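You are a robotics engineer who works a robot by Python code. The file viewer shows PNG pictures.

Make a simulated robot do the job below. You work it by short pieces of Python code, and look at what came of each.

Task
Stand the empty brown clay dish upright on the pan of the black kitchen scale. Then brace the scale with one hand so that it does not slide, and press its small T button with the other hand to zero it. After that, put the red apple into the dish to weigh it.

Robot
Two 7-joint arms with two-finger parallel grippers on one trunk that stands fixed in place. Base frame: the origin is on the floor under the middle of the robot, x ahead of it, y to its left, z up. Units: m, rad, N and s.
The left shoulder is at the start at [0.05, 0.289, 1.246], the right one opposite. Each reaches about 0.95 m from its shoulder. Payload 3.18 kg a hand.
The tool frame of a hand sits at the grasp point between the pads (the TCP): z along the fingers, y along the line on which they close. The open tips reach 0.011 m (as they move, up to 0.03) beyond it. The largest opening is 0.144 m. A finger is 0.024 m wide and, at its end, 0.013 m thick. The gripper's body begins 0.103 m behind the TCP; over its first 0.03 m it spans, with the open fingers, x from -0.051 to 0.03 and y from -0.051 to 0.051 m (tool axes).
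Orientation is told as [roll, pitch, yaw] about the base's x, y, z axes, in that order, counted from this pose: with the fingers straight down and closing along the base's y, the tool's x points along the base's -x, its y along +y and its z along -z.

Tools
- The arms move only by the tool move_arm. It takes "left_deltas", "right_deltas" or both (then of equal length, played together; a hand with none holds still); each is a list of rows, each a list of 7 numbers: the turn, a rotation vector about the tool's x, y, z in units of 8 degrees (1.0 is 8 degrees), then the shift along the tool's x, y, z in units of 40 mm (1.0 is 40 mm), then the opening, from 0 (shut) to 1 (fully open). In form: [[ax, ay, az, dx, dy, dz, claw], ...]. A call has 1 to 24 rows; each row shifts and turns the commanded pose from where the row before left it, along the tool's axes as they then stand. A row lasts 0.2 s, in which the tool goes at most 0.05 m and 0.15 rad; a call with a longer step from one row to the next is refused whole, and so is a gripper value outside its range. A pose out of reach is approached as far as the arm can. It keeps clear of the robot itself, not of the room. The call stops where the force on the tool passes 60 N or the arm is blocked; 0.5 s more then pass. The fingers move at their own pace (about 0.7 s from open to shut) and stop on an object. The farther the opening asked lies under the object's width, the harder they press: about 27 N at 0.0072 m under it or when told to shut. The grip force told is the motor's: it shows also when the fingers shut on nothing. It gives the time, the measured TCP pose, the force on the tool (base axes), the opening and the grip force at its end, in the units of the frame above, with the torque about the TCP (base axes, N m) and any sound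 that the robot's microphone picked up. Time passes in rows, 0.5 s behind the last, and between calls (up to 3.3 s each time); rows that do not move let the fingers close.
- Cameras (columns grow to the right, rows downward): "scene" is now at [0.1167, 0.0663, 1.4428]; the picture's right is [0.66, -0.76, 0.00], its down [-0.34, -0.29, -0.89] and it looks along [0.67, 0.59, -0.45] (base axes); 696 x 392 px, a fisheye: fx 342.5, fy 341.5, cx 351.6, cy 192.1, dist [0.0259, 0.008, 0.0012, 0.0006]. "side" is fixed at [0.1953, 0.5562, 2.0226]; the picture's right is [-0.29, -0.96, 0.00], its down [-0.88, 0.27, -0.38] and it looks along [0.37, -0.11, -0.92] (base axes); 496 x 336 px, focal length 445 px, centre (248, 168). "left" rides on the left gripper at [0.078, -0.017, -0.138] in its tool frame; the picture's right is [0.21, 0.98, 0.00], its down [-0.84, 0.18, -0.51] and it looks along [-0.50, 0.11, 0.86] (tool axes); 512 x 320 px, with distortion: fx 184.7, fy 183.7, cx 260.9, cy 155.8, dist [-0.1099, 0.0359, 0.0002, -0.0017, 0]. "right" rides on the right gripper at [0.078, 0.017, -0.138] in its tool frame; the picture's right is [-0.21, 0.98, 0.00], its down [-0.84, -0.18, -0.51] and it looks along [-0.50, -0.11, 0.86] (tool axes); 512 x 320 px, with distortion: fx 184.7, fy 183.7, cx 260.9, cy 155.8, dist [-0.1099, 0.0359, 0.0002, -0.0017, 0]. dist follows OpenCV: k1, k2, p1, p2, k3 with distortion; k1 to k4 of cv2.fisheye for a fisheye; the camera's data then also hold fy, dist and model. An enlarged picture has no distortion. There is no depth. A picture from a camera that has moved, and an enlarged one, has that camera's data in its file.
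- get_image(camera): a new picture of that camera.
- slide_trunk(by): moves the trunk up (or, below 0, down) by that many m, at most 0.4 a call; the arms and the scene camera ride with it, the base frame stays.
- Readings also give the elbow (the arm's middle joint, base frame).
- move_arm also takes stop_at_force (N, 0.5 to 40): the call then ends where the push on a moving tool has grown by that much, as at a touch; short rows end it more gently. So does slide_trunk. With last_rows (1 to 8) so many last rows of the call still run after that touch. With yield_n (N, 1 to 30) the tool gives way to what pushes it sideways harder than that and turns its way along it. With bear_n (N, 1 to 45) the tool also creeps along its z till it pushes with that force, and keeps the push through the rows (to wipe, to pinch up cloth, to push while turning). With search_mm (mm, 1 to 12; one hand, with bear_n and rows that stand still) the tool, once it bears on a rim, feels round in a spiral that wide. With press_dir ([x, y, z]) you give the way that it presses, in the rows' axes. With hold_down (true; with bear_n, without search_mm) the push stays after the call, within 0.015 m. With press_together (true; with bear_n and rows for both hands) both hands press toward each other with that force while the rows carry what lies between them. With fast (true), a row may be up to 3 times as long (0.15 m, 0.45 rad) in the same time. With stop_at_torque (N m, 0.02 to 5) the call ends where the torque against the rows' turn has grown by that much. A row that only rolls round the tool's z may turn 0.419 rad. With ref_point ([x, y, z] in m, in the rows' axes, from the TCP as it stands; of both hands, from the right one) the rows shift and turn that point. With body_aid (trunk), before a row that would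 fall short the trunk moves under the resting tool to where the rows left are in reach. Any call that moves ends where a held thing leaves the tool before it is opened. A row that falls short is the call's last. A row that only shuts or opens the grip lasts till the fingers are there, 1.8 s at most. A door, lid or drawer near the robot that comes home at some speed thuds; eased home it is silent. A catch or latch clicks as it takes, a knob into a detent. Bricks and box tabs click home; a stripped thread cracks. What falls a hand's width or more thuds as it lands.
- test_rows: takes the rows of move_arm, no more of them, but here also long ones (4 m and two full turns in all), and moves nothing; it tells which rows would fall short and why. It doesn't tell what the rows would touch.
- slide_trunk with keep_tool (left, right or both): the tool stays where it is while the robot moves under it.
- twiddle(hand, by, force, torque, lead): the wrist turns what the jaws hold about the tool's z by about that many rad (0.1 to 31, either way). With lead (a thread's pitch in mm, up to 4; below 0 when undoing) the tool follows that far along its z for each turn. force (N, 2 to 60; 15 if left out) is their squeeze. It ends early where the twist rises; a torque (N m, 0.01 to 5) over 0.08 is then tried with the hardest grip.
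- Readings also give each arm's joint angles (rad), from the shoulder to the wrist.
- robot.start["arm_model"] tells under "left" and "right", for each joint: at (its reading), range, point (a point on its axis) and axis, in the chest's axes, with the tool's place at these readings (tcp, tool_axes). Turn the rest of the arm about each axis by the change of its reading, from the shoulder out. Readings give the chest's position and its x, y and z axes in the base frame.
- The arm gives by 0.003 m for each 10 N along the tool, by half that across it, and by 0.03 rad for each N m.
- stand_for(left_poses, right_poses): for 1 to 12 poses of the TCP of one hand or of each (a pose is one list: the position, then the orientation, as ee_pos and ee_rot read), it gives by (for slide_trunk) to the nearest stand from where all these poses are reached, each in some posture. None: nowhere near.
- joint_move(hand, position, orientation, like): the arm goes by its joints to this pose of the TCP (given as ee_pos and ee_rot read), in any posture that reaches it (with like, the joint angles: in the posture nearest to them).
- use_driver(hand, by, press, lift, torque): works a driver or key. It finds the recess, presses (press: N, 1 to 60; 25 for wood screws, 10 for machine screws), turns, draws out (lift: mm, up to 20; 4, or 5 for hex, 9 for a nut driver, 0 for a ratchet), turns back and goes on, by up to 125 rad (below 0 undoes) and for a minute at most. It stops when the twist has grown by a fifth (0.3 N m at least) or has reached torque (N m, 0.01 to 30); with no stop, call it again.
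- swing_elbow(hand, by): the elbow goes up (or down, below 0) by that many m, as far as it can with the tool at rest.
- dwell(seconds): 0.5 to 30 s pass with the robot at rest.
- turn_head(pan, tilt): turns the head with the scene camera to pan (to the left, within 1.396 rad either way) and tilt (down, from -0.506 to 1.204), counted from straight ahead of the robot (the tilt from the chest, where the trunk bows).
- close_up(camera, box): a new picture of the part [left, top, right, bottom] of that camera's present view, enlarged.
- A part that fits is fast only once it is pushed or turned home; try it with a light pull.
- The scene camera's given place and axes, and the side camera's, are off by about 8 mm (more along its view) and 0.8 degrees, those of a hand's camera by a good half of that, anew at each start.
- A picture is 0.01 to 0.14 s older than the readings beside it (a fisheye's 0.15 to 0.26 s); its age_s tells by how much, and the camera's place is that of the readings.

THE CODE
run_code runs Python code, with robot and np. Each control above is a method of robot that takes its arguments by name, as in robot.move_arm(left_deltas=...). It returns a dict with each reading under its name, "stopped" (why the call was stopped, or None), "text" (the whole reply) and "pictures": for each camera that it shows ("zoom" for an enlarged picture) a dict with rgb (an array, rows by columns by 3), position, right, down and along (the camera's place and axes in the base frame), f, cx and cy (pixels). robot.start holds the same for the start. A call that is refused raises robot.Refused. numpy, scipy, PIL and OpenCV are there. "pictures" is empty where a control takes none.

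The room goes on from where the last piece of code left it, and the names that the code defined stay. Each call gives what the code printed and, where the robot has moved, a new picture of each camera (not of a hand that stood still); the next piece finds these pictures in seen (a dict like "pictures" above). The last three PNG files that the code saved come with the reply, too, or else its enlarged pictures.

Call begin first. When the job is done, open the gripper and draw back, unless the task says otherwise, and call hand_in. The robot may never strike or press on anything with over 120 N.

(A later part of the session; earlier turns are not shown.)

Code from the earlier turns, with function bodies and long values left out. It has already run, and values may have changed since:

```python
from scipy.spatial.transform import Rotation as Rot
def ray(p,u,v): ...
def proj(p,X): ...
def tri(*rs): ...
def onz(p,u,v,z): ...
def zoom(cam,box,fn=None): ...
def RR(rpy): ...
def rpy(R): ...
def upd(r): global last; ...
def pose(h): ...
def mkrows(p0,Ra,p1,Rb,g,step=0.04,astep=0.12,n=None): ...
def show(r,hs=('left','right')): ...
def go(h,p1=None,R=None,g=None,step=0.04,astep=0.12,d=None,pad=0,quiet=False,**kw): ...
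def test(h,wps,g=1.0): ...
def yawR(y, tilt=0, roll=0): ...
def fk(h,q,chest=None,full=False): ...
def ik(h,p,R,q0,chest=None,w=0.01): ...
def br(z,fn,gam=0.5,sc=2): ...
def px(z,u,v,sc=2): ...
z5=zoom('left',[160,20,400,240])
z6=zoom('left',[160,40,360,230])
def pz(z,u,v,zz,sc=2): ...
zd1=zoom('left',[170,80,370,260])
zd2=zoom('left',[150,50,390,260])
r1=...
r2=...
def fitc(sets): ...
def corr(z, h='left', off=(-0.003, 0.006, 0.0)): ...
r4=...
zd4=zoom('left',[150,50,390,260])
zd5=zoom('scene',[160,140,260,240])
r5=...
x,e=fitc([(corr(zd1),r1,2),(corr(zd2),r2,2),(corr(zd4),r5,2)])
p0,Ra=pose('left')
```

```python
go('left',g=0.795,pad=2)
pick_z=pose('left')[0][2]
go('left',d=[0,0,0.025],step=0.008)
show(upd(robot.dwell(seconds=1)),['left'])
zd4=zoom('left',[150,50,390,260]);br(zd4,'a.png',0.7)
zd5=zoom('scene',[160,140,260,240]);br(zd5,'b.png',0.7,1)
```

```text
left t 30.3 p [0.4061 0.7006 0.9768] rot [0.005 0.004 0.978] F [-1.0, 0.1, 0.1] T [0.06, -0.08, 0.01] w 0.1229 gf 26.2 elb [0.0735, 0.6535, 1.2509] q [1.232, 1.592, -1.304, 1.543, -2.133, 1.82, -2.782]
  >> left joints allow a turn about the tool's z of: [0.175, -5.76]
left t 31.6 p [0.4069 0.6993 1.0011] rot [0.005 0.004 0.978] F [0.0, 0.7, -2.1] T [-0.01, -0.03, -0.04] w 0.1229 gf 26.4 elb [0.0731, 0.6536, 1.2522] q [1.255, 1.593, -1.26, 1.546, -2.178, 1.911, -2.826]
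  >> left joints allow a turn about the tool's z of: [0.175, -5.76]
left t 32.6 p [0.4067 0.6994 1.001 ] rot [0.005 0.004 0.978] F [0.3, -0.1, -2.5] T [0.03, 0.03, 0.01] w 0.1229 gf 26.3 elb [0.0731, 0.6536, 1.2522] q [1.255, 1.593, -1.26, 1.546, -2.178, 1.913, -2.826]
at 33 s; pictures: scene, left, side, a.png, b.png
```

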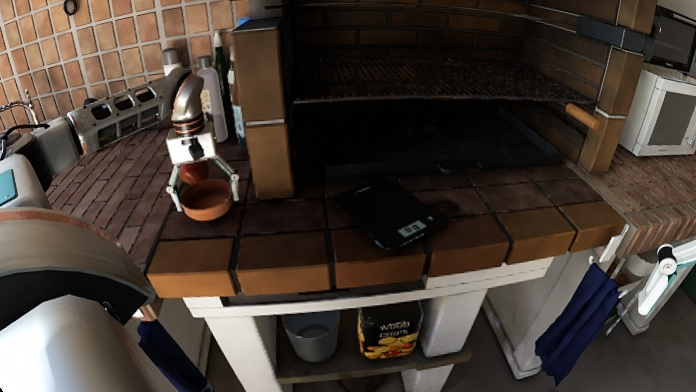

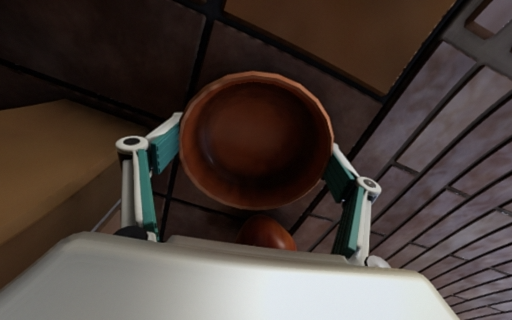

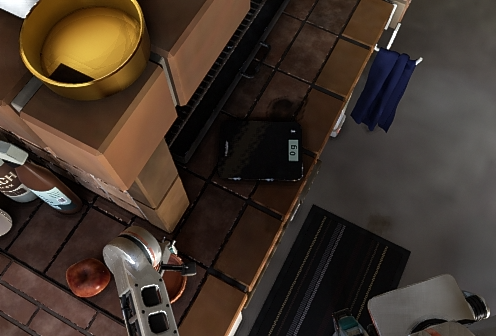

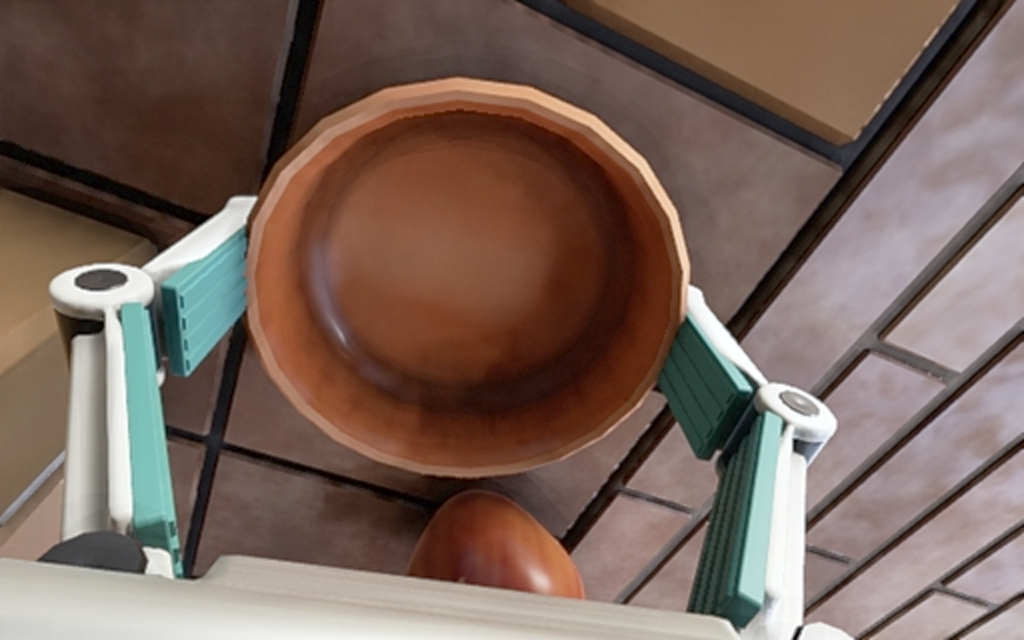

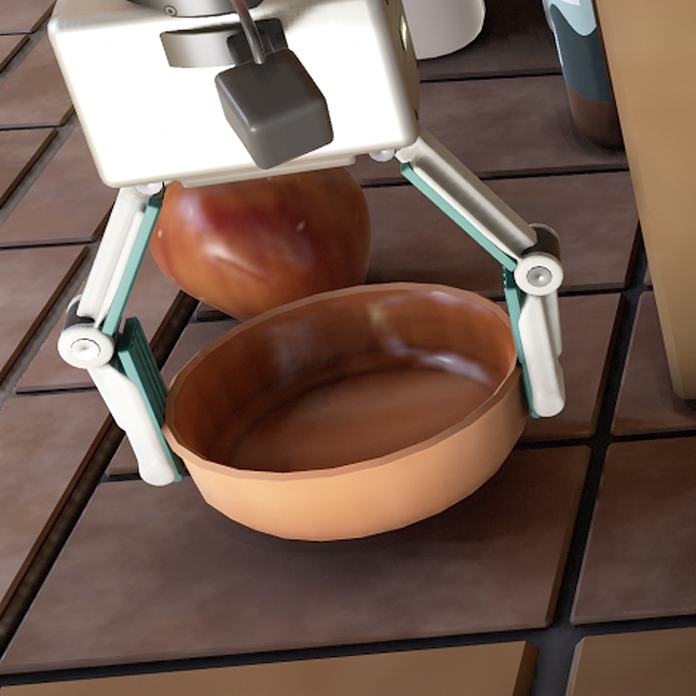

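```python
test('left',[([0.38,0.64,1.04],yawR(58)),([0.55,0.44,1.04],yawR(65)),([0.668,0.395,1.03],yawR(71)),([0.668,0.395,0.985],yawR(71))],g=0.795)
go('left',[0.38,0.64,1.04],yawR(58),step=0.02)
go('left',[0.55,0.44,1.04],yawR(65),step=0.025)
go('left',[0.668,0.395,1.025],yawR(71),step=0.02)
upd(robot.dwell(seconds=0.5));print(pose('left')[0])
z8=zoom('left',[130,10,390,260]);br(z8,'a.png',0.55)
z9=zoom('scene',[320,140,450,265]);br(z9,'b.png',0.55,1)
```

```text
7 every row is in reach
left t 33.9 p [0.3817 0.6421 1.0398] rot [ 0.001 -0.002  1.017] F [-0.3, -0.3, -2.4] T [0.01, 0.01, 0.01] w 0.1229 gf 26.3 elb [0.0439, 0.6544, 1.2662] q [1.278, 1.674, -1.194, 1.798, -2.196, 2.016, -2.663]
  >> left joints allow a turn about the tool's z of: [0.349, -5.585]
left t 36.7 p [0.5476 0.4384 1.0395] rot [-0.007  0.001  1.129] F [0.0, -0.8, -2.4] T [0.03, 0.01, -0.03] w 0.1229 gf 26.2 elb [0.253, 0.5895, 1.2286] q [1.388, 1.063, -1.225, 1.66, -2.414, 2.187, -2.208]
  >> left joints allow a turn about the tool's z of: [0.873, -5.411]
left t 38.6 p [0.6663 0.3977 1.0245] rot [ 0.007 -0.004  1.241] F [0.2, -0.5, -1.8] T [-0.05, -0.03, -0.04] w 0.1229 gf 26.2 elb [0.3505, 0.4962, 1.2291] q [1.487, 0.693, -1.312, 1.112, -2.47, 2.149, -2.246]
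  >> left joints allow a turn about the tool's z of: [0.873, -5.411]
[0.6662 0.3977 1.0243]
at 39 s; pictures: scene, left, side, a.png, b.png
```

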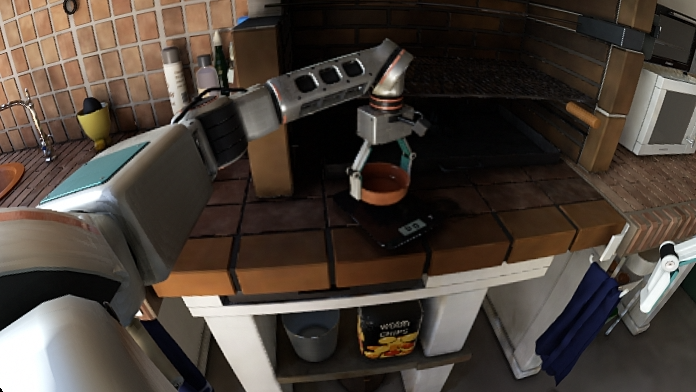

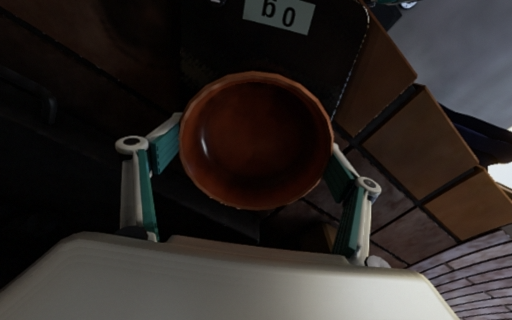

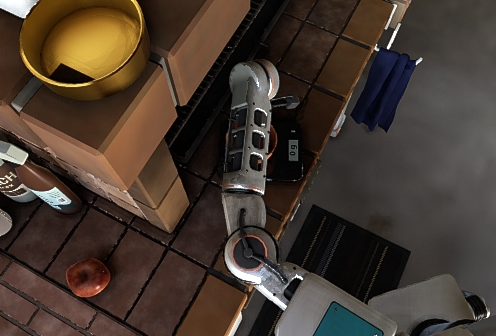

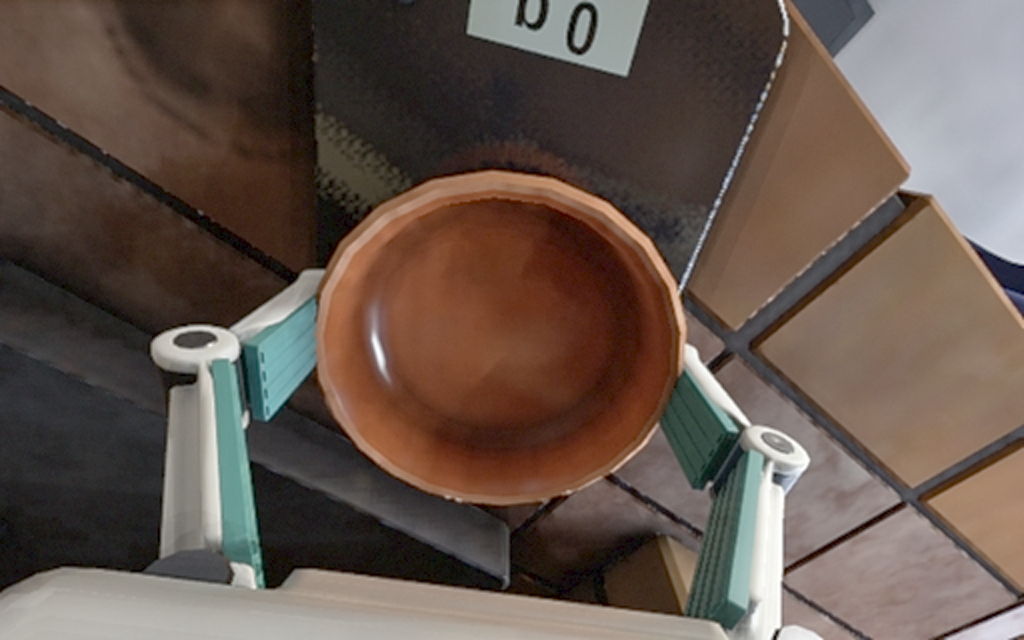

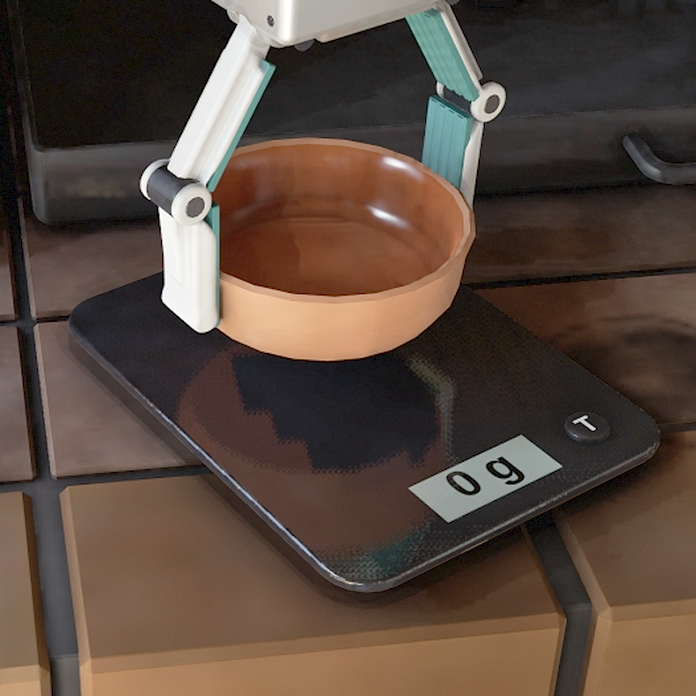

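```python
A=np.array([0.325,0.946,0]);B=np.array([0.946,-0.325,0])
c8=corr(z8)
for n,uv in dict(d1=(468,34),d2=(627,76),l1=(780,60),l2=(690,275),r1=(313,30),r2=(317,240)).items():
    q=pz(c8,*uv,0.964);print(n,q,q@A,q@B)
print(pose('left')[0]@A,pose('left')[0]@B)
go('left',[0.668,0.394,1.006],yawR(71),step=0.01)
go('left',d=[0,0,-0.022],step=0.002,stop_at_force=3)
show(upd(robot.dwell(seconds=1)),['left'])
z9=zoom('scene',[320,140,450,265]);br(z9,'b.png',0.55,1)
```

```text
d1 [0.6657 0.2968 0.964 ] 0.4971088300474461 0.5333100430360284
d2 [0.6082 0.3162 0.964 ] 0.4967770786902063 0.47255452370419976
l1 [0.5514 0.3179 0.964 ] 0.47999297052528955 0.4183399888028181
l2 [0.5774 0.3974 0.964 ] 0.5636258882029105 0.4170316290632335
r1 [0.721  0.2891 0.964 ] 0.5078360618998237 0.5880689954368019
r2 [0.7453 0.361  0.964 ] 0.583719602697333 0.5877733078030013
0.5927392 0.5009726999999999
left t 39.9 p [0.6687 0.3945 1.0071] rot [-0.003  0.001  1.241] F [-0.1, 0.0, -1.9] T [0.02, -0.03, -0.02] w 0.1229 gf 26.3 elb [0.3493, 0.4944, 1.218] q [1.449, 0.688, -1.297, 1.114, -2.461, 2.105, -2.218]
  >> left joints allow a turn about the tool's z of: [0.873, -5.411]
STOPPED stopped in row 9 (left hand): the force on the tool changed by as much as was asked; the commanded pose now lies on the row's line, as far along as the tool got
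left t 42.1 p [0.67   0.3923 0.9941] rot [-0.001  0.001  1.241] F [1.0, -0.4, -1.3] T [-0.06, 0.04, 0.02] w 0.1229 gf 26.5 elb [0.3502, 0.4941, 1.2093] q [1.429, 0.684, -1.293, 1.107, -2.457, 2.079, -2.208]
  >> left joints allow a turn about the tool's z of: [0.873, -5.411]
  >> stopped in row 9 (left hand): the force on the tool changed by as much as was asked; the commanded pose now lies on the row's line, as far along as the tool got
left t 43.1 p [0.6695 0.393  0.9946] rot [-0.001  0.001  1.241] F [-0.3, 0.5, 0.4] T [0.01, 0.05, -0.02] w 0.1229 gf 26.5 elb [0.3502, 0.4941, 1.2093] q [1.429, 0.681, -1.295, 1.107, -2.457, 2.08, -2.208]
at 43 s; pictures: scene, left, side, b.png
```

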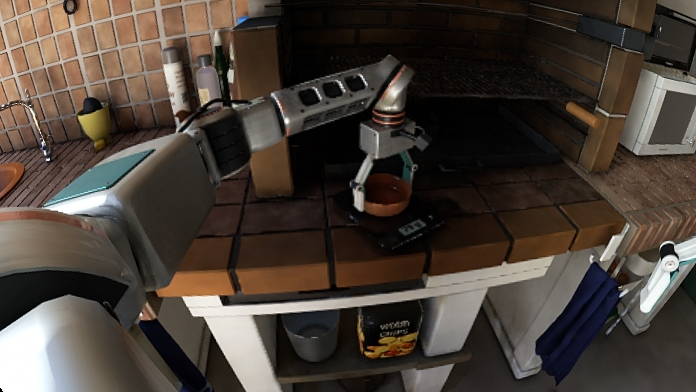

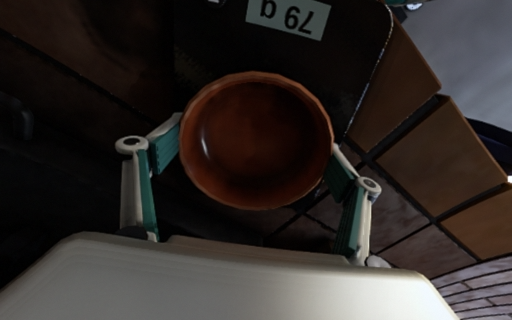

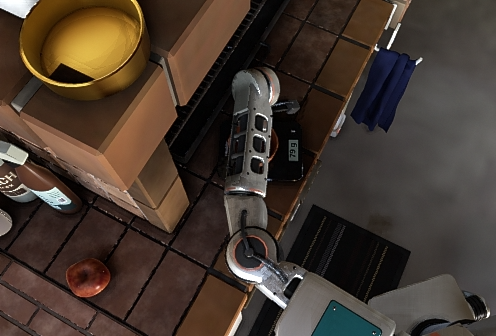

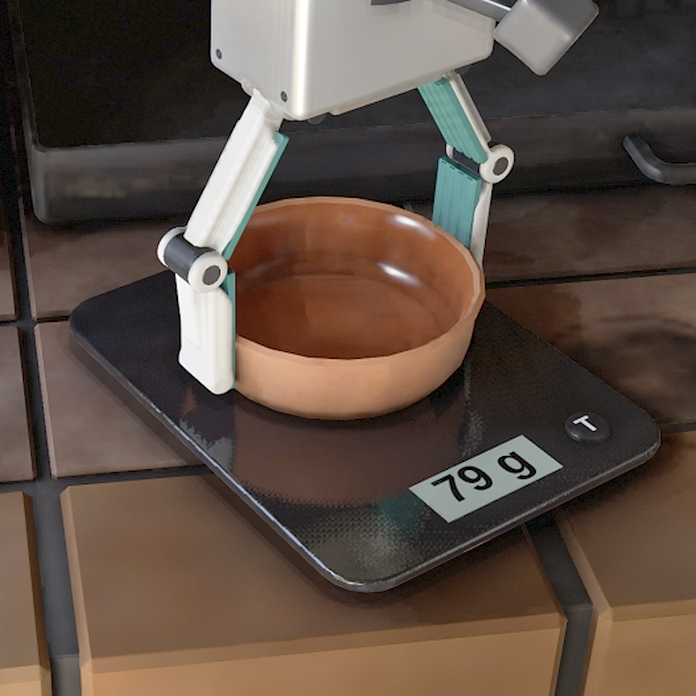

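```python
go('left',d=[0,0,-0.0005],g=0.795)
go('left',g=0.87,pad=2)
go('left',g=1.0,pad=2)
go('left',d=[0,0,0.06],step=0.012)
go('left',[0.60,0.33,1.07],yawR(71,5),step=0.025)
show(upd(robot.dwell(seconds=1)),['left'])
z8=zoom('left',[150,30,370,250]);br(z8,'a.png',0.55)
z9=zoom('scene',[320,140,450,265]);br(z9,'b.png',0.55,1)
```

```text
left t 43.4 p [0.6695 0.393  0.9946] rot [-0.001  0.001  1.241] F [-0.8, 0.3, -1.8] T [-0.02, 0.0, 0.0] w 0.1229 gf 25.9 elb [0.3479, 0.4932, 1.2126] q [1.429, 0.681, -1.295, 1.107, -2.457, 2.08, -2.208]
  >> left joints allow a turn about the tool's z of: [0.873, -5.411]
left t 44.2 p [0.6696 0.3929 0.9947] rot [-0.001  0.001  1.241] F [-0.2, -0.1, -0.7] T [-0.03, 0.01, 0.0] w 0.1258 gf 0.0 elb [0.3479, 0.4932, 1.2126] q [1.429, 0.681, -1.295, 1.105, -2.456, 2.08, -2.208]
  >> left joints allow a turn about the tool's z of: [0.873, -5.411]
left t 45.2 p [0.6696 0.393  0.9947] rot [-0.001  0.001  1.241] F [0.5, 0.3, 0.3] T [0.02, 0.0, 0.0] w 0.1434 gf 0.1 elb [0.3479, 0.4932, 1.2126] q [1.429, 0.681, -1.295, 1.107, -2.456, 2.08, -2.208]
  >> left joints allow a turn about the tool's z of: [0.873, -5.411]
left t 46.8 p [0.6698 0.3924 1.0527] rot [-0.001  0.003  1.241] F [0.1, -0.4, -0.3] T [0.02, -0.01, 0.01] w 0.1434 gf 0.0 elb [0.3532, 0.4945, 1.2473] q [1.555, 0.679, -1.351, 1.093, -2.44, 2.178, -2.262]
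  >> left joints allow a turn about the tool's z of: [0.873, -5.411]
left t 48.2 p [0.5973 0.3333 1.0712] rot [-0.003 -0.091  1.242] F [-0.4, 0.4, 0.0] T [0.03, 0.01, -0.02] w 0.1434 gf 0.1 elb [0.3319, 0.5195, 1.2514] q [1.574, 0.771, -1.368, 1.548, -2.487, 2.279, -1.969]
  >> left joints allow a turn about the tool's z of: [1.222, -5.236]
left t 49.2 p [0.5975 0.3328 1.0713] rot [ 0.002 -0.089  1.241] F [1.1, 0.2, -0.1] T [0.04, 0.0, -0.02] w 0.1434 gf 0.0 elb [0.3301, 0.5206, 1.2549] q [1.576, 0.768, -1.37, 1.541, -2.484, 2.281, -1.974]
at 49 s; pictures: scene, left, side, a.png, b.png
```

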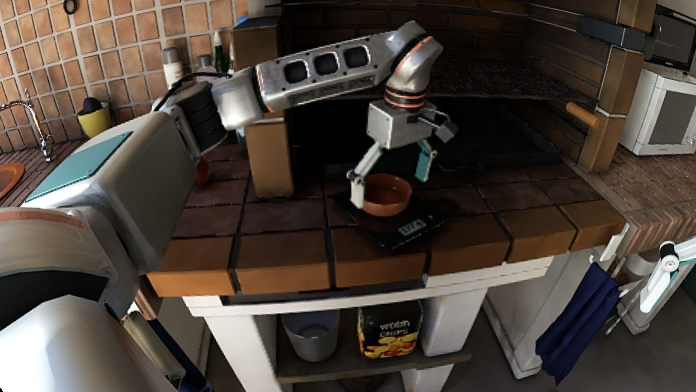

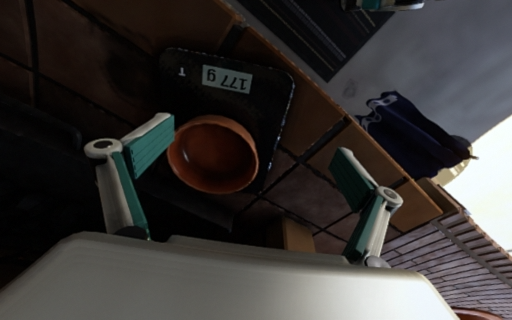

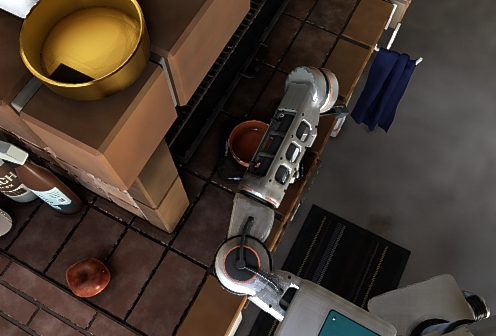

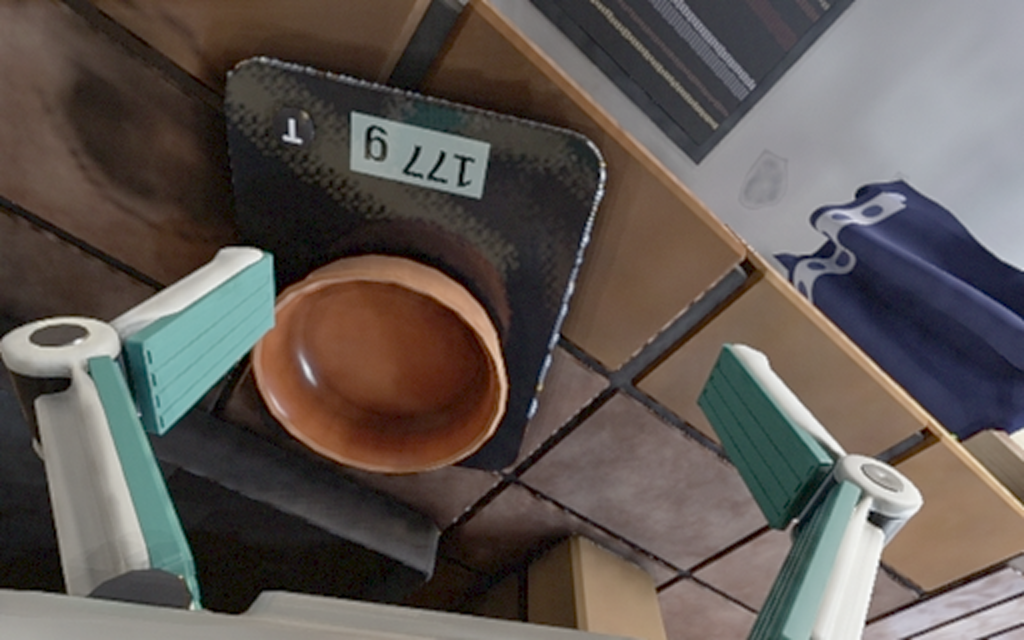

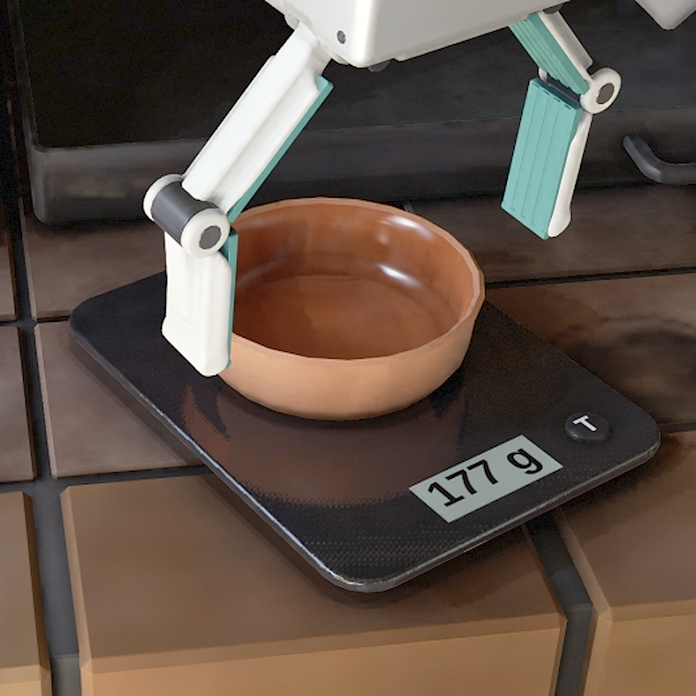

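```python
c8=corr(z8);c6=corr(z6);c5=corr(z5)
print('T',tri(px(c8,294,127),px(c6,346,205),px(c5,458,293)),pz(c8,294,127,0.968),pz(c6,346,205,0.968))
for n,uv in dict(f1=(280,61),f2=(560,129),l1=(603,200),l2=(535,415),r1=(227,110),r2=(238,230)).items():
    q=pz(c8,*uv,0.964);print(n,q,q@A,q@B)
Tb=np.array([0.6855,0.277,0.968])
def P6(p,R): return [float(x) for x in list(p)+list(rpy(R))]
for y in (42,60):
  for t in (0,20,30,40,50):
    R=yawR(y,t);pp=Tb-R[:,2]*0.03
    print(y,t,robot.stand_for(right_poses=[P6(pp,R)])['text'],end=' | ')
    test('right',[(pp+[-0.1,-0.12,0.12],R),(pp+[0,0,0.05],R),(pp,R)],g=0)
```

```text
T (array([0.6843, 0.2756, 0.9679]), [0.0009, 0.0001, 0.001]) [0.6835 0.275  0.968 ] [0.6842 0.2756 0.968 ]
f1 [0.6818 0.251  0.964 ] 0.4590060185982301 0.563367257555087
f2 [0.5695 0.29   0.964 ] 0.4594080982131419 0.44449569667336114
l1 [0.5514 0.3229 0.964 ] 0.4847187080275407 0.4166829583527884
l2 [0.596  0.4523 0.964 ] 0.621533189278487 0.41683942514318056
r1 [0.7117 0.2656 0.964 ] 0.48253721621083384 0.5869929320584604
r2 [0.7305 0.3169 0.964 ] 0.5371759413633209 0.5880432234452602
42 0 by: None | 7 right hand would fall short: row 3, 4, 5, 6, 7 (row 3: joint 7 at its end (1 is at the shoulder); short by 0.033 m and 0.07 rad; no clear posture reaches the last pose from here; with body_aid the robot looks for a place from which the rows are in reach)
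42 20 by: None | 7 right hand would fall short: row 5, 6, 7 (row 5: the arm would meet the robot's body; short by 0.061 m and 0.0 rad; no clear posture reaches the last pose from here; with body_aid the robot looks for a place from which the rows are in reach)
42 30 by: None | 7 right hand would fall short: row 6, 7 (row 6: the arm would meet the robot's body; short by 0.072 m and 0.0 rad; no clear posture reaches the last pose from here; it does with the tool turned by [0.349, -0.384, 0.0] rad about the base axes; with body_aid the robot looks for a place from which the rows are in reach)
42 40 by: None | 7 right hand would fall short: row 6, 7 (row 6: the arm would meet the robot's body; short by 0.009 m and 0.0 rad; no clear posture reaches the last pose from here; it does with the tool turned by [0.227, -0.035, 0.122] rad about the base axes; with body_aid the robot looks for a place from which the rows are in reach)
42 50 by: -0.2 | 7 every row is in reach
60 0 by: None | 7 right hand would fall short: row 3, 4, 5, 6, 7 (row 3: joint 7 at its end (1 is at the shoulder); short by 0.082 m and 0.227 rad; no clear posture reaches the last pose from here; with body_aid the robot looks for a place from which the rows are in reach)
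60 20 by: None | 7 right hand would fall short: row 4, 5, 6, 7 (row 4: joint 7 at its end (1 is at the shoulder); short by 0.086 m and 0.279 rad; no clear posture reaches the last pose from here; with body_aid the robot looks for a place from which the rows are in reach)
60 30 by: None | 7 right hand would fall short: row 4, 5, 6, 7 (row 4: joint 7 at its end (1 is at the shoulder); short by 0.03 m and 0.105 rad; no clear posture reaches the last pose from here; it does with the tool turned by [0.454, -0.262, 0.0] rad about the base axes; with body_aid the robot looks for a place from which the rows are in reach)
60 40 by: -0.2 | 8 right hand would fall short: row 6, 7, 8 (row 6: joint 7 at its end (1 is at the shoulder); short by 0.02 m and 0.0 rad; the last pose is in reach with the trunk moved by -0.05 m; with body_aid the robot looks for a place from which the rows are in reach)
60 50 by: -0.3 | 8 right hand would fall short: row 7, 8 (row 7: joint 7 at its end (1 is at the shoulder); short by 0.023 m and 0.0 rad; another posture of the arm reaches the last pose; with body_aid the robot looks for a place from which the rows are in reach)
at 49 s; pictures: scene, side
```

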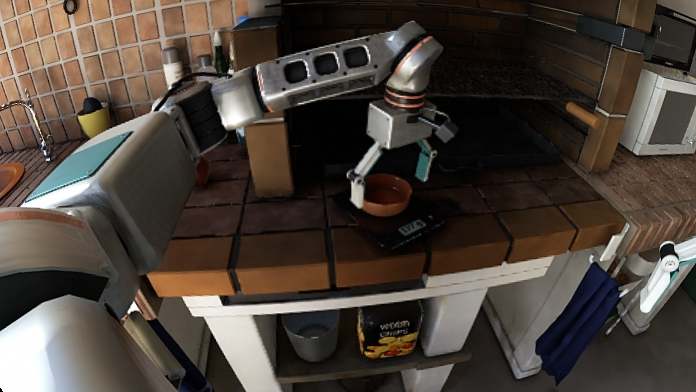

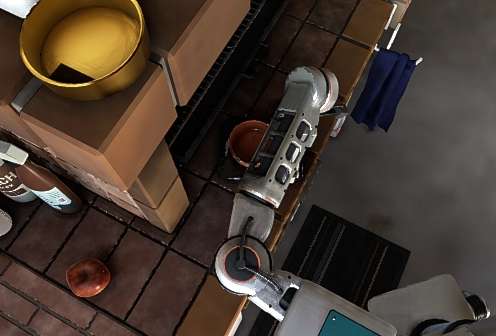

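```python
test('left',[([0.50,0.42,1.07],yawR(20,20))],g=0)
go('left',[0.50,0.42,1.07],yawR(20,20),g=0.0,step=0.025,pad=2)
for y in (35,45,55):
  for t in (30,35,40,45):
    R=yawR(y,t);pp=Tb-R[:,2]*0.03
    print(y,t,robot.stand_for(right_poses=[P6(pp,R)])['text'],end=' | ')
    test('right',[(pp+[-0.1,-0.12,0.12],R),(pp+[0,0,0.05],R),(pp,R)],g=0)
```

```text
4 every row is in reach
left t 51.6 p [0.5015 0.4185 1.0699] rot [-0.002 -0.35   0.347] F [0.0, 0.5, -0.4] T [-0.03, -0.03, -0.01] w 0.0 gf 19.9 elb [0.188, 0.6263, 1.2563] q [1.588, 1.271, -1.41, 2.15, -2.429, 1.941, -2.566]
  >> left joints allow a turn about the tool's z of: [0.524, -5.934]
35 30 by: None | 7 right hand would fall short: row 6, 7 (row 6: the arm would meet the robot's body; short by 0.054 m and 0.0 rad; no clear posture reaches the last pose from here; it does with the tool turned by [0.297, -0.436, 0.0] rad about the base axes; with body_aid the robot looks for a place from which the rows are in reach)
35 35 by: None | 7 right hand would fall short: row 6, 7 (row 6: the arm would meet the robot's body; short by 0.031 m and 0.0 rad; no clear posture reaches the last pose from here; it does with the tool turned by [0.157, -0.209, 0.0] rad about the base axes; with body_aid the robot looks for a place from which the rows are in reach)
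35 40 by: None | 7 right hand would fall short: row 6, 7 (row 6: the arm would meet the robot's body; short by 0.031 m and 0.0 rad; no clear posture reaches the last pose from here; it does with the tool turned by [0.227, -0.07, 0.122] rad about the base axes; with body_aid the robot looks for a place from which the rows are in reach)
35 45 by: None | 7 right hand would fall short: row 7 (row 7: the arm would meet the robot's body; short by 0.009 m and 0.0 rad; the last pose is in reach with the trunk moved by -0.15 m; with body_aid the robot looks for a place from which the rows are in reach)
45 30 by: None | 7 right hand would fall short: row 6, 7 (row 6: the arm would meet the robot's body; short by 0.073 m and 0.0 rad; no clear posture reaches the last pose from here; it does with the tool turned by [0.367, -0.367, 0.0] rad about the base axes; with body_aid the robot looks for a place from which the rows are in reach)
45 35 by: None | 7 right hand would fall short: row 6, 7 (row 6: the arm would meet the robot's body; short by 0.032 m and 0.0 rad; no clear posture reaches the last pose from here; it does with the tool turned by [0.192, -0.192, 0.0] rad about the base axes; with body_aid the robot looks for a place from which the rows are in reach)
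45 40 by: None | 7 right hand would fall short: row 7 (row 7: the arm would meet the robot's body; short by 0.041 m and 0.0 rad; no clear posture reaches the last pose from here; it does with the tool turned by [0.192, -0.192, 0.0] rad about the base axes; with body_aid the robot looks for a place from which the rows are in reach)
45 45 by: -0.2 | 7 every row is in reach
55 30 by: None | 7 right hand would fall short: row 5, 6, 7 (row 5: joint 7 at its end (1 is at the shoulder); short by 0.067 m and 0.0 rad; no clear posture reaches the last pose from here; it does with the tool turned by [0.436, -0.297, 0.0] rad about the base axes; with body_aid the robot looks for a place from which the rows are in reach)
55 35 by: None | 7 right hand would fall short: row 5, 6, 7 (row 5: joint 7 at its end (1 is at the shoulder); short by 0.009 m and 0.0 rad; no clear posture reaches the last pose from here; it does with the tool turned by [0.436, -0.297, 0.0] rad about the base axes; with body_aid the robot looks for a place from which the rows are in reach)
55 40 by: -0.2 | 7 right hand would fall short: row 6, 7 (row 6: joint 7 at its end (1 is at the shoulder); short by 0.05 m and 0.0 rad; the last pose is in reach with the trunk moved by -0.15 m; with body_aid the robot looks for a place from which the rows are in reach)
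55 45 by: -0.2 | 8 right hand would fall short: row 7, 8 (row 7: joint 7 at its end (1 is at the shoulder); short by 0.009 m and 0.0 rad; another posture of the arm reaches the last pose; with body_aid the robot looks for a place from which the rows are in reach)
at 52 s; pictures: scene, left, side
```

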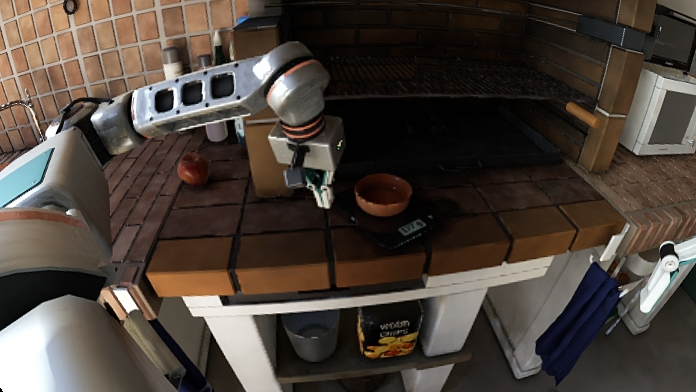

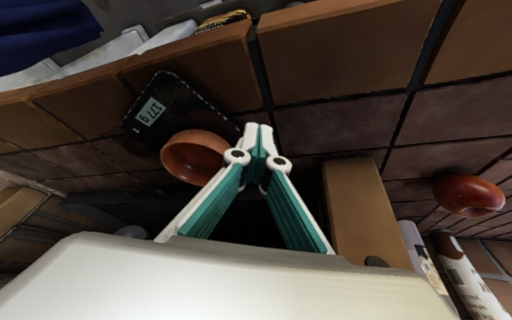

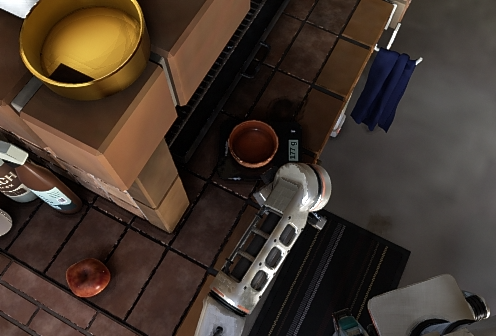

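```python
r=upd(robot.slide_trunk(by=-0.1,keep_tool='both'));show(r);print(r['chest position'],r['chest axes'],r['trunk travel left (down, up)'])
Rz=lambda a: Rot.from_rotvec([0,0,a]).as_matrix()
for y in (42,50):
  for t in (35,40,45,50):
    R=yawR(y,t)@Rz(np.pi);pp=Tb-R[:,2]*0.03
    print(y,t,robot.stand_for(right_poses=[P6(pp,R)])['text'],end=' | ')
    test('right',[([0.45,-0.1,1.15],yawR(0)@Rz(1.6)),([0.48,-0.05,1.12],yawR(y,t)@Rz(2.6)),(pp+[-0.1,-0.12,0.1],R),(pp+[0,0,0.04],R),(pp,R)],g=0)
```

```text
left t 53.7 p [0.5026 0.4193 1.0699] rot [-0.003 -0.351  0.349] F [0.8, -0.3, -0.3] T [-0.03, 0.01, -0.01] w 0.0 gf 19.4 elb [0.2125, 0.6249, 1.1863] q [1.897, 1.25, -1.321, 2.124, -2.416, 2.255, -2.766]
right t 53.7 p [ 0.4201 -0.152   1.2008] rot [-0.001 -0.002  0.001] F [0.5, -0.4, -0.2] T [-0.01, 0.04, 0.01] w 0.1436 gf 0.1 elb [0.3119, -0.4574, 1.3582] q [2.412, 0.571, -1.576, 1.808, -1.67, 2.236, -2.627]
[0.0527, -0.0008, 1.146] [[0.994, 0.0, -0.109], [0.0, 1.0, 0.0], [0.109, 0.0, 0.994]] [-0.226, 0.144]
42 35 by: None | 15 right hand would fall short: row 14, 15 (row 14: the arm would meet the robot's body; short by 0.033 m and 0.0 rad; no clear posture reaches the last pose from here; it does with the tool turned by [0.244, -0.035, 0.105] rad about the base axes; with body_aid the robot looks for a place from which the rows are in reach)
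42 40 by: None | 15 right hand would fall short: row 14 (row 14: the arm would meet the robot's body; short by 0.005 m and 0.0 rad; the last pose is in reach with the trunk moved by 0.05 m; with body_aid the robot looks for a place from which the rows are in reach)
42 45 by: 0.0 | 15 every row is in reach
42 50 by: -0.2 | 16 every row is in reach
50 35 by: None | 15 right hand would fall short: row 14, 15 (row 14: the arm would meet the robot's body; short by 0.023 m and 0.0 rad; no clear posture reaches the last pose from here; it does with the tool turned by [0.244, 0.0, 0.105] rad about the base axes; with body_aid the robot looks for a place from which the rows are in reach)
50 40 by: 0.0 | 15 every row is in reach
50 45 by: -0.2 | 15 every row is in reach
50 50 by: -0.2 | 15 every row is in reach
at 54 s; pictures: scene, side
```

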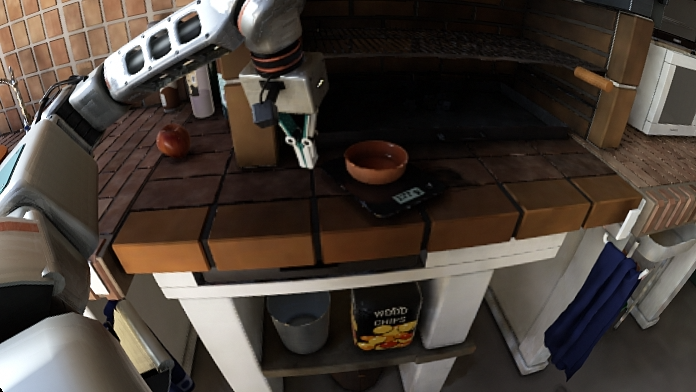

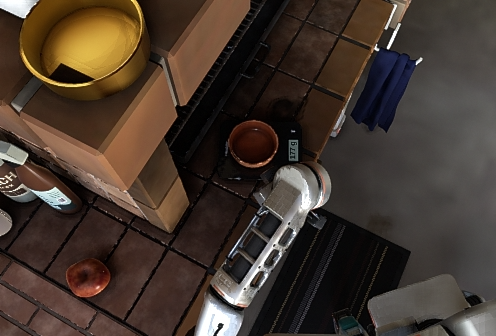

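```python
RP=yawR(50,45)@Rz(np.pi)
go('right',[0.45,-0.1,1.15],yawR(0)@Rz(1.6),g=0.0,quiet=True)
go('right',[0.48,-0.05,1.12],yawR(50,45)@Rz(2.6),quiet=True)
pp=Tb-RP[:,2]*0.03
go('right',pp+[-0.05,-0.06,0.07],RP,step=0.03)
upd(robot.dwell(seconds=0.5))
zr1=zoom('right',[160,40,380,240]);br(zr1,'a.png',0.55)
z9=zoom('scene',[315,120,465,250]);br(z9,'b.png',0.5,1.3)
```

```text
right t 61.3 p [0.6223 0.1991 1.0587] rot [ 0.002  0.782 -2.265] F [0.3, 0.5, 0.5] T [0.0, 0.02, -0.02] w 0.0 gf 20.9 elb [0.4385, -0.2577, 1.1569] q [1.693, -0.005, -1.328, 1.436, -2.4, 1.358, 0.22]
  >> right joints allow a turn about the tool's z of: [3.142, -3.491]
at 62 s; pictures: scene, right, side, a.png, b.png
```

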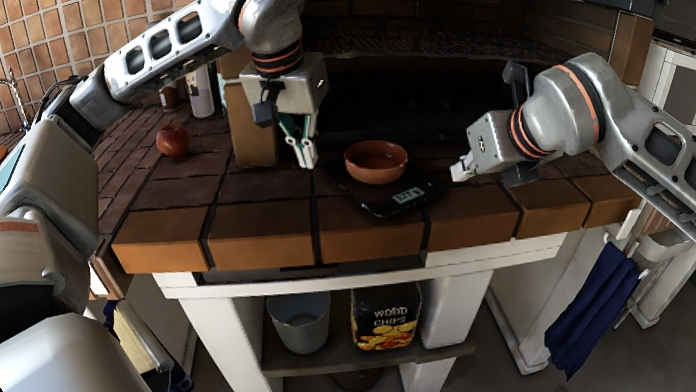

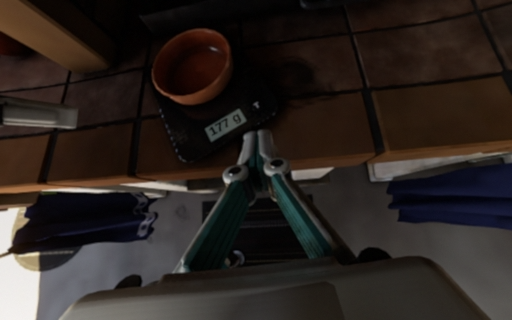

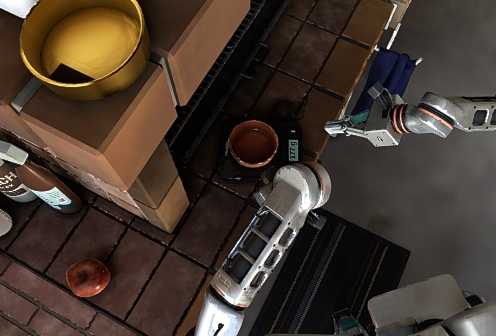

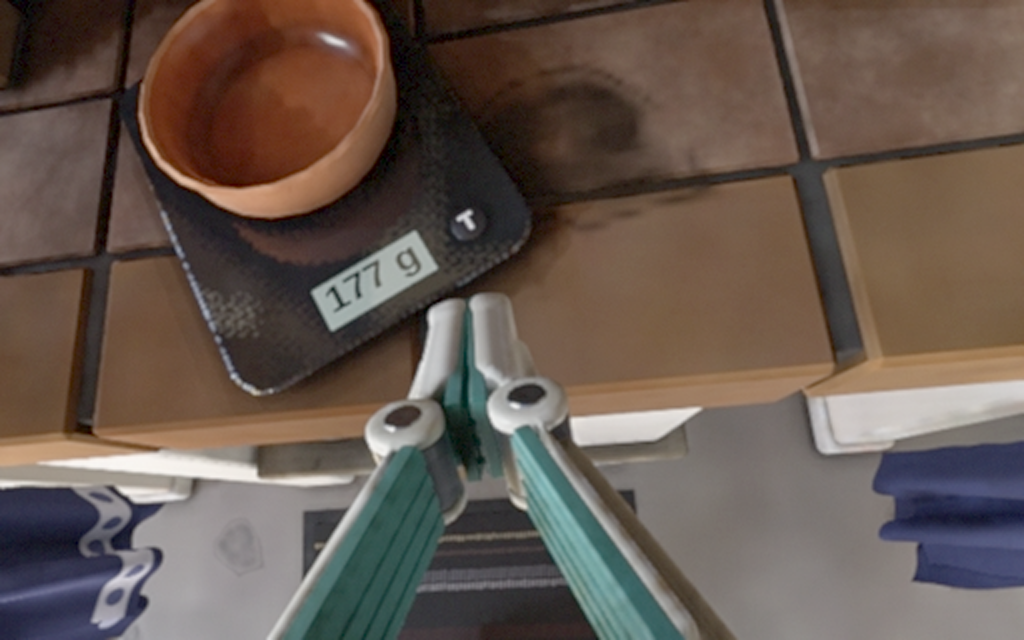

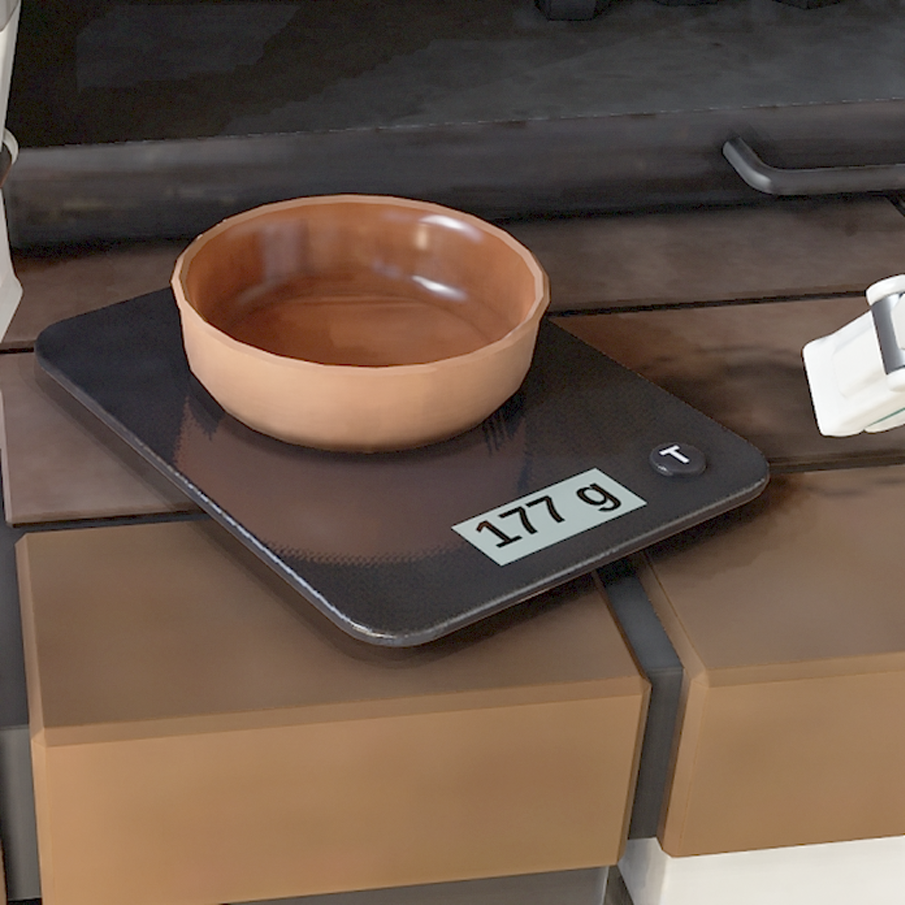

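```python
p0,Ra=pose('right')
for uv in [(467,297),(428,312),(510,300)]:
    o,d=px(zr1,*uv);o=Ra.T@(o-p0);d=Ra.T@d
    print(o+d*(0.012-o[0])/d[0])
print('T by right cam',pz(zr1,467,223,0.968))
RL=yawR(35,10,-10)
pt=0.488*A+0.445*B+[0,0,0.964]
pl=pt-RL[:,2]*0.025
test('left',[(pl+[0,0,0.04],RL),(pl,RL)],g=0)
go('left',pl+[0,0,0.025],RL,step=0.025)
z9=zoom('scene',[315,120,465,250]);br(z9,'b.png',0.5,1.3)
```

```text
[ 0.012  -0.0034  0.0272]
[ 0.012  -0.016   0.0212]
[0.012  0.0104 0.018 ]
T by right cam [0.6821 0.2811 0.968 ]
3 every row is in reach
left t 63.5 p [0.5747 0.3175 1.0126] rot [-0.171 -0.175  0.608] F [-0.7, 0.0, 0.0] T [0.01, 0.03, 0.03] w 0.0 gf 19.8 elb [0.3064, 0.5701, 1.1572] q [1.677, 0.963, -1.253, 1.902, -2.349, 2.091, -2.34]
  >> left joints allow a turn about the tool's z of: [0.698, -5.585]
at 63 s; pictures: scene, left, side, b.png
```

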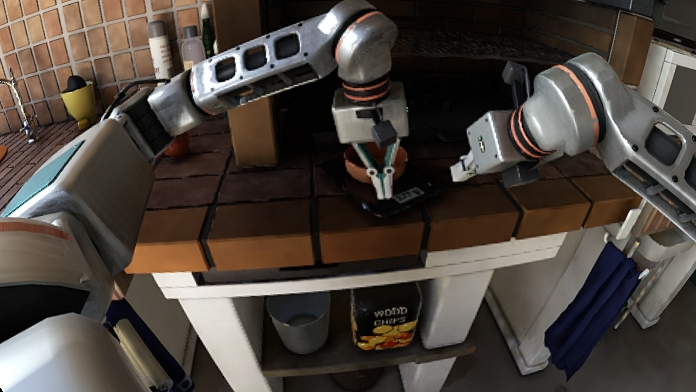

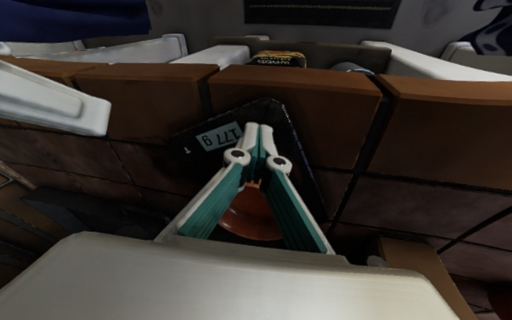

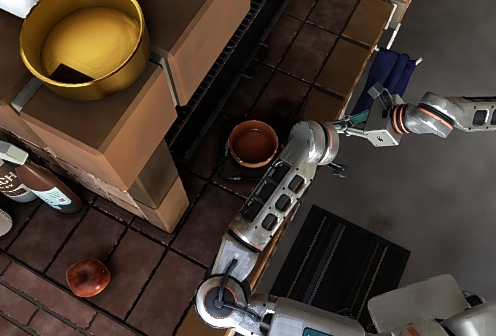

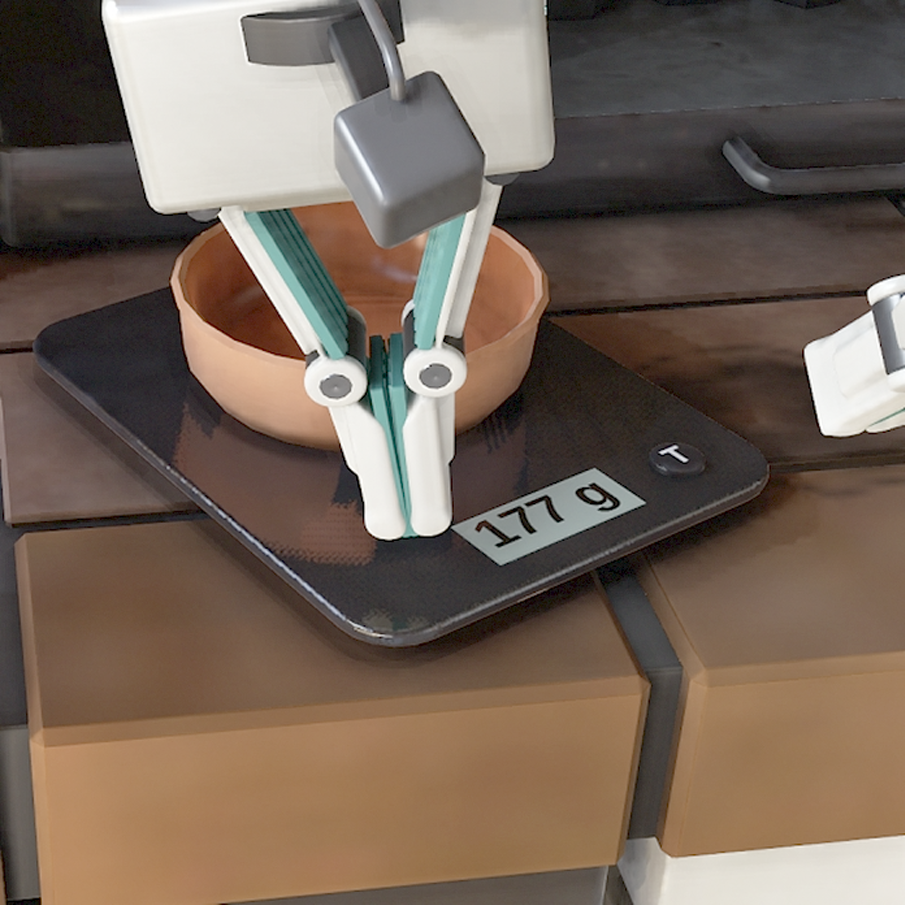

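```python
go('left',d=[0,0,-0.010],step=0.005,quiet=True)
go('left',d=[0,0,-0.022],step=0.0015,stop_at_force=3)
show(upd(robot.dwell(seconds=1)),['left'])
z9=zoom('scene',[315,120,465,250]);br(z9,'b.png',0.5,1.3)
```

```text
STOPPED stopped in row 11 (left hand): the force on the tool changed by as much as was asked; the commanded pose now lies on the row's line, as far along as the tool got
left t 67.1 p [0.5734 0.3178 0.9914] rot [-0.172 -0.176  0.608] F [-0.6, 0.5, -0.4] T [-0.01, 0.0, 0.0] w 0.0 gf 18.9 elb [0.3001, 0.5766, 1.1445] q [1.632, 0.977, -1.253, 1.923, -2.354, 2.042, -2.313]
  >> left joints allow a turn about the tool's z of: [0.698, -5.585]
  >> stopped in row 11 (left hand): the force on the tool changed by as much as was asked; the commanded pose now lies on the row's line, as far along as the tool got
left t 68.1 p [0.5737 0.3191 0.9915] rot [-0.172 -0.176  0.608] F [0.0, 0.8, -0.4] T [0.01, 0.02, 0.03] w 0.0 gf 19.5 elb [0.3004, 0.5729, 1.1409] q [1.632, 0.979, -1.253, 1.925, -2.354, 2.042, -2.313]
at 68 s; pictures: scene, left, side, b.png
```

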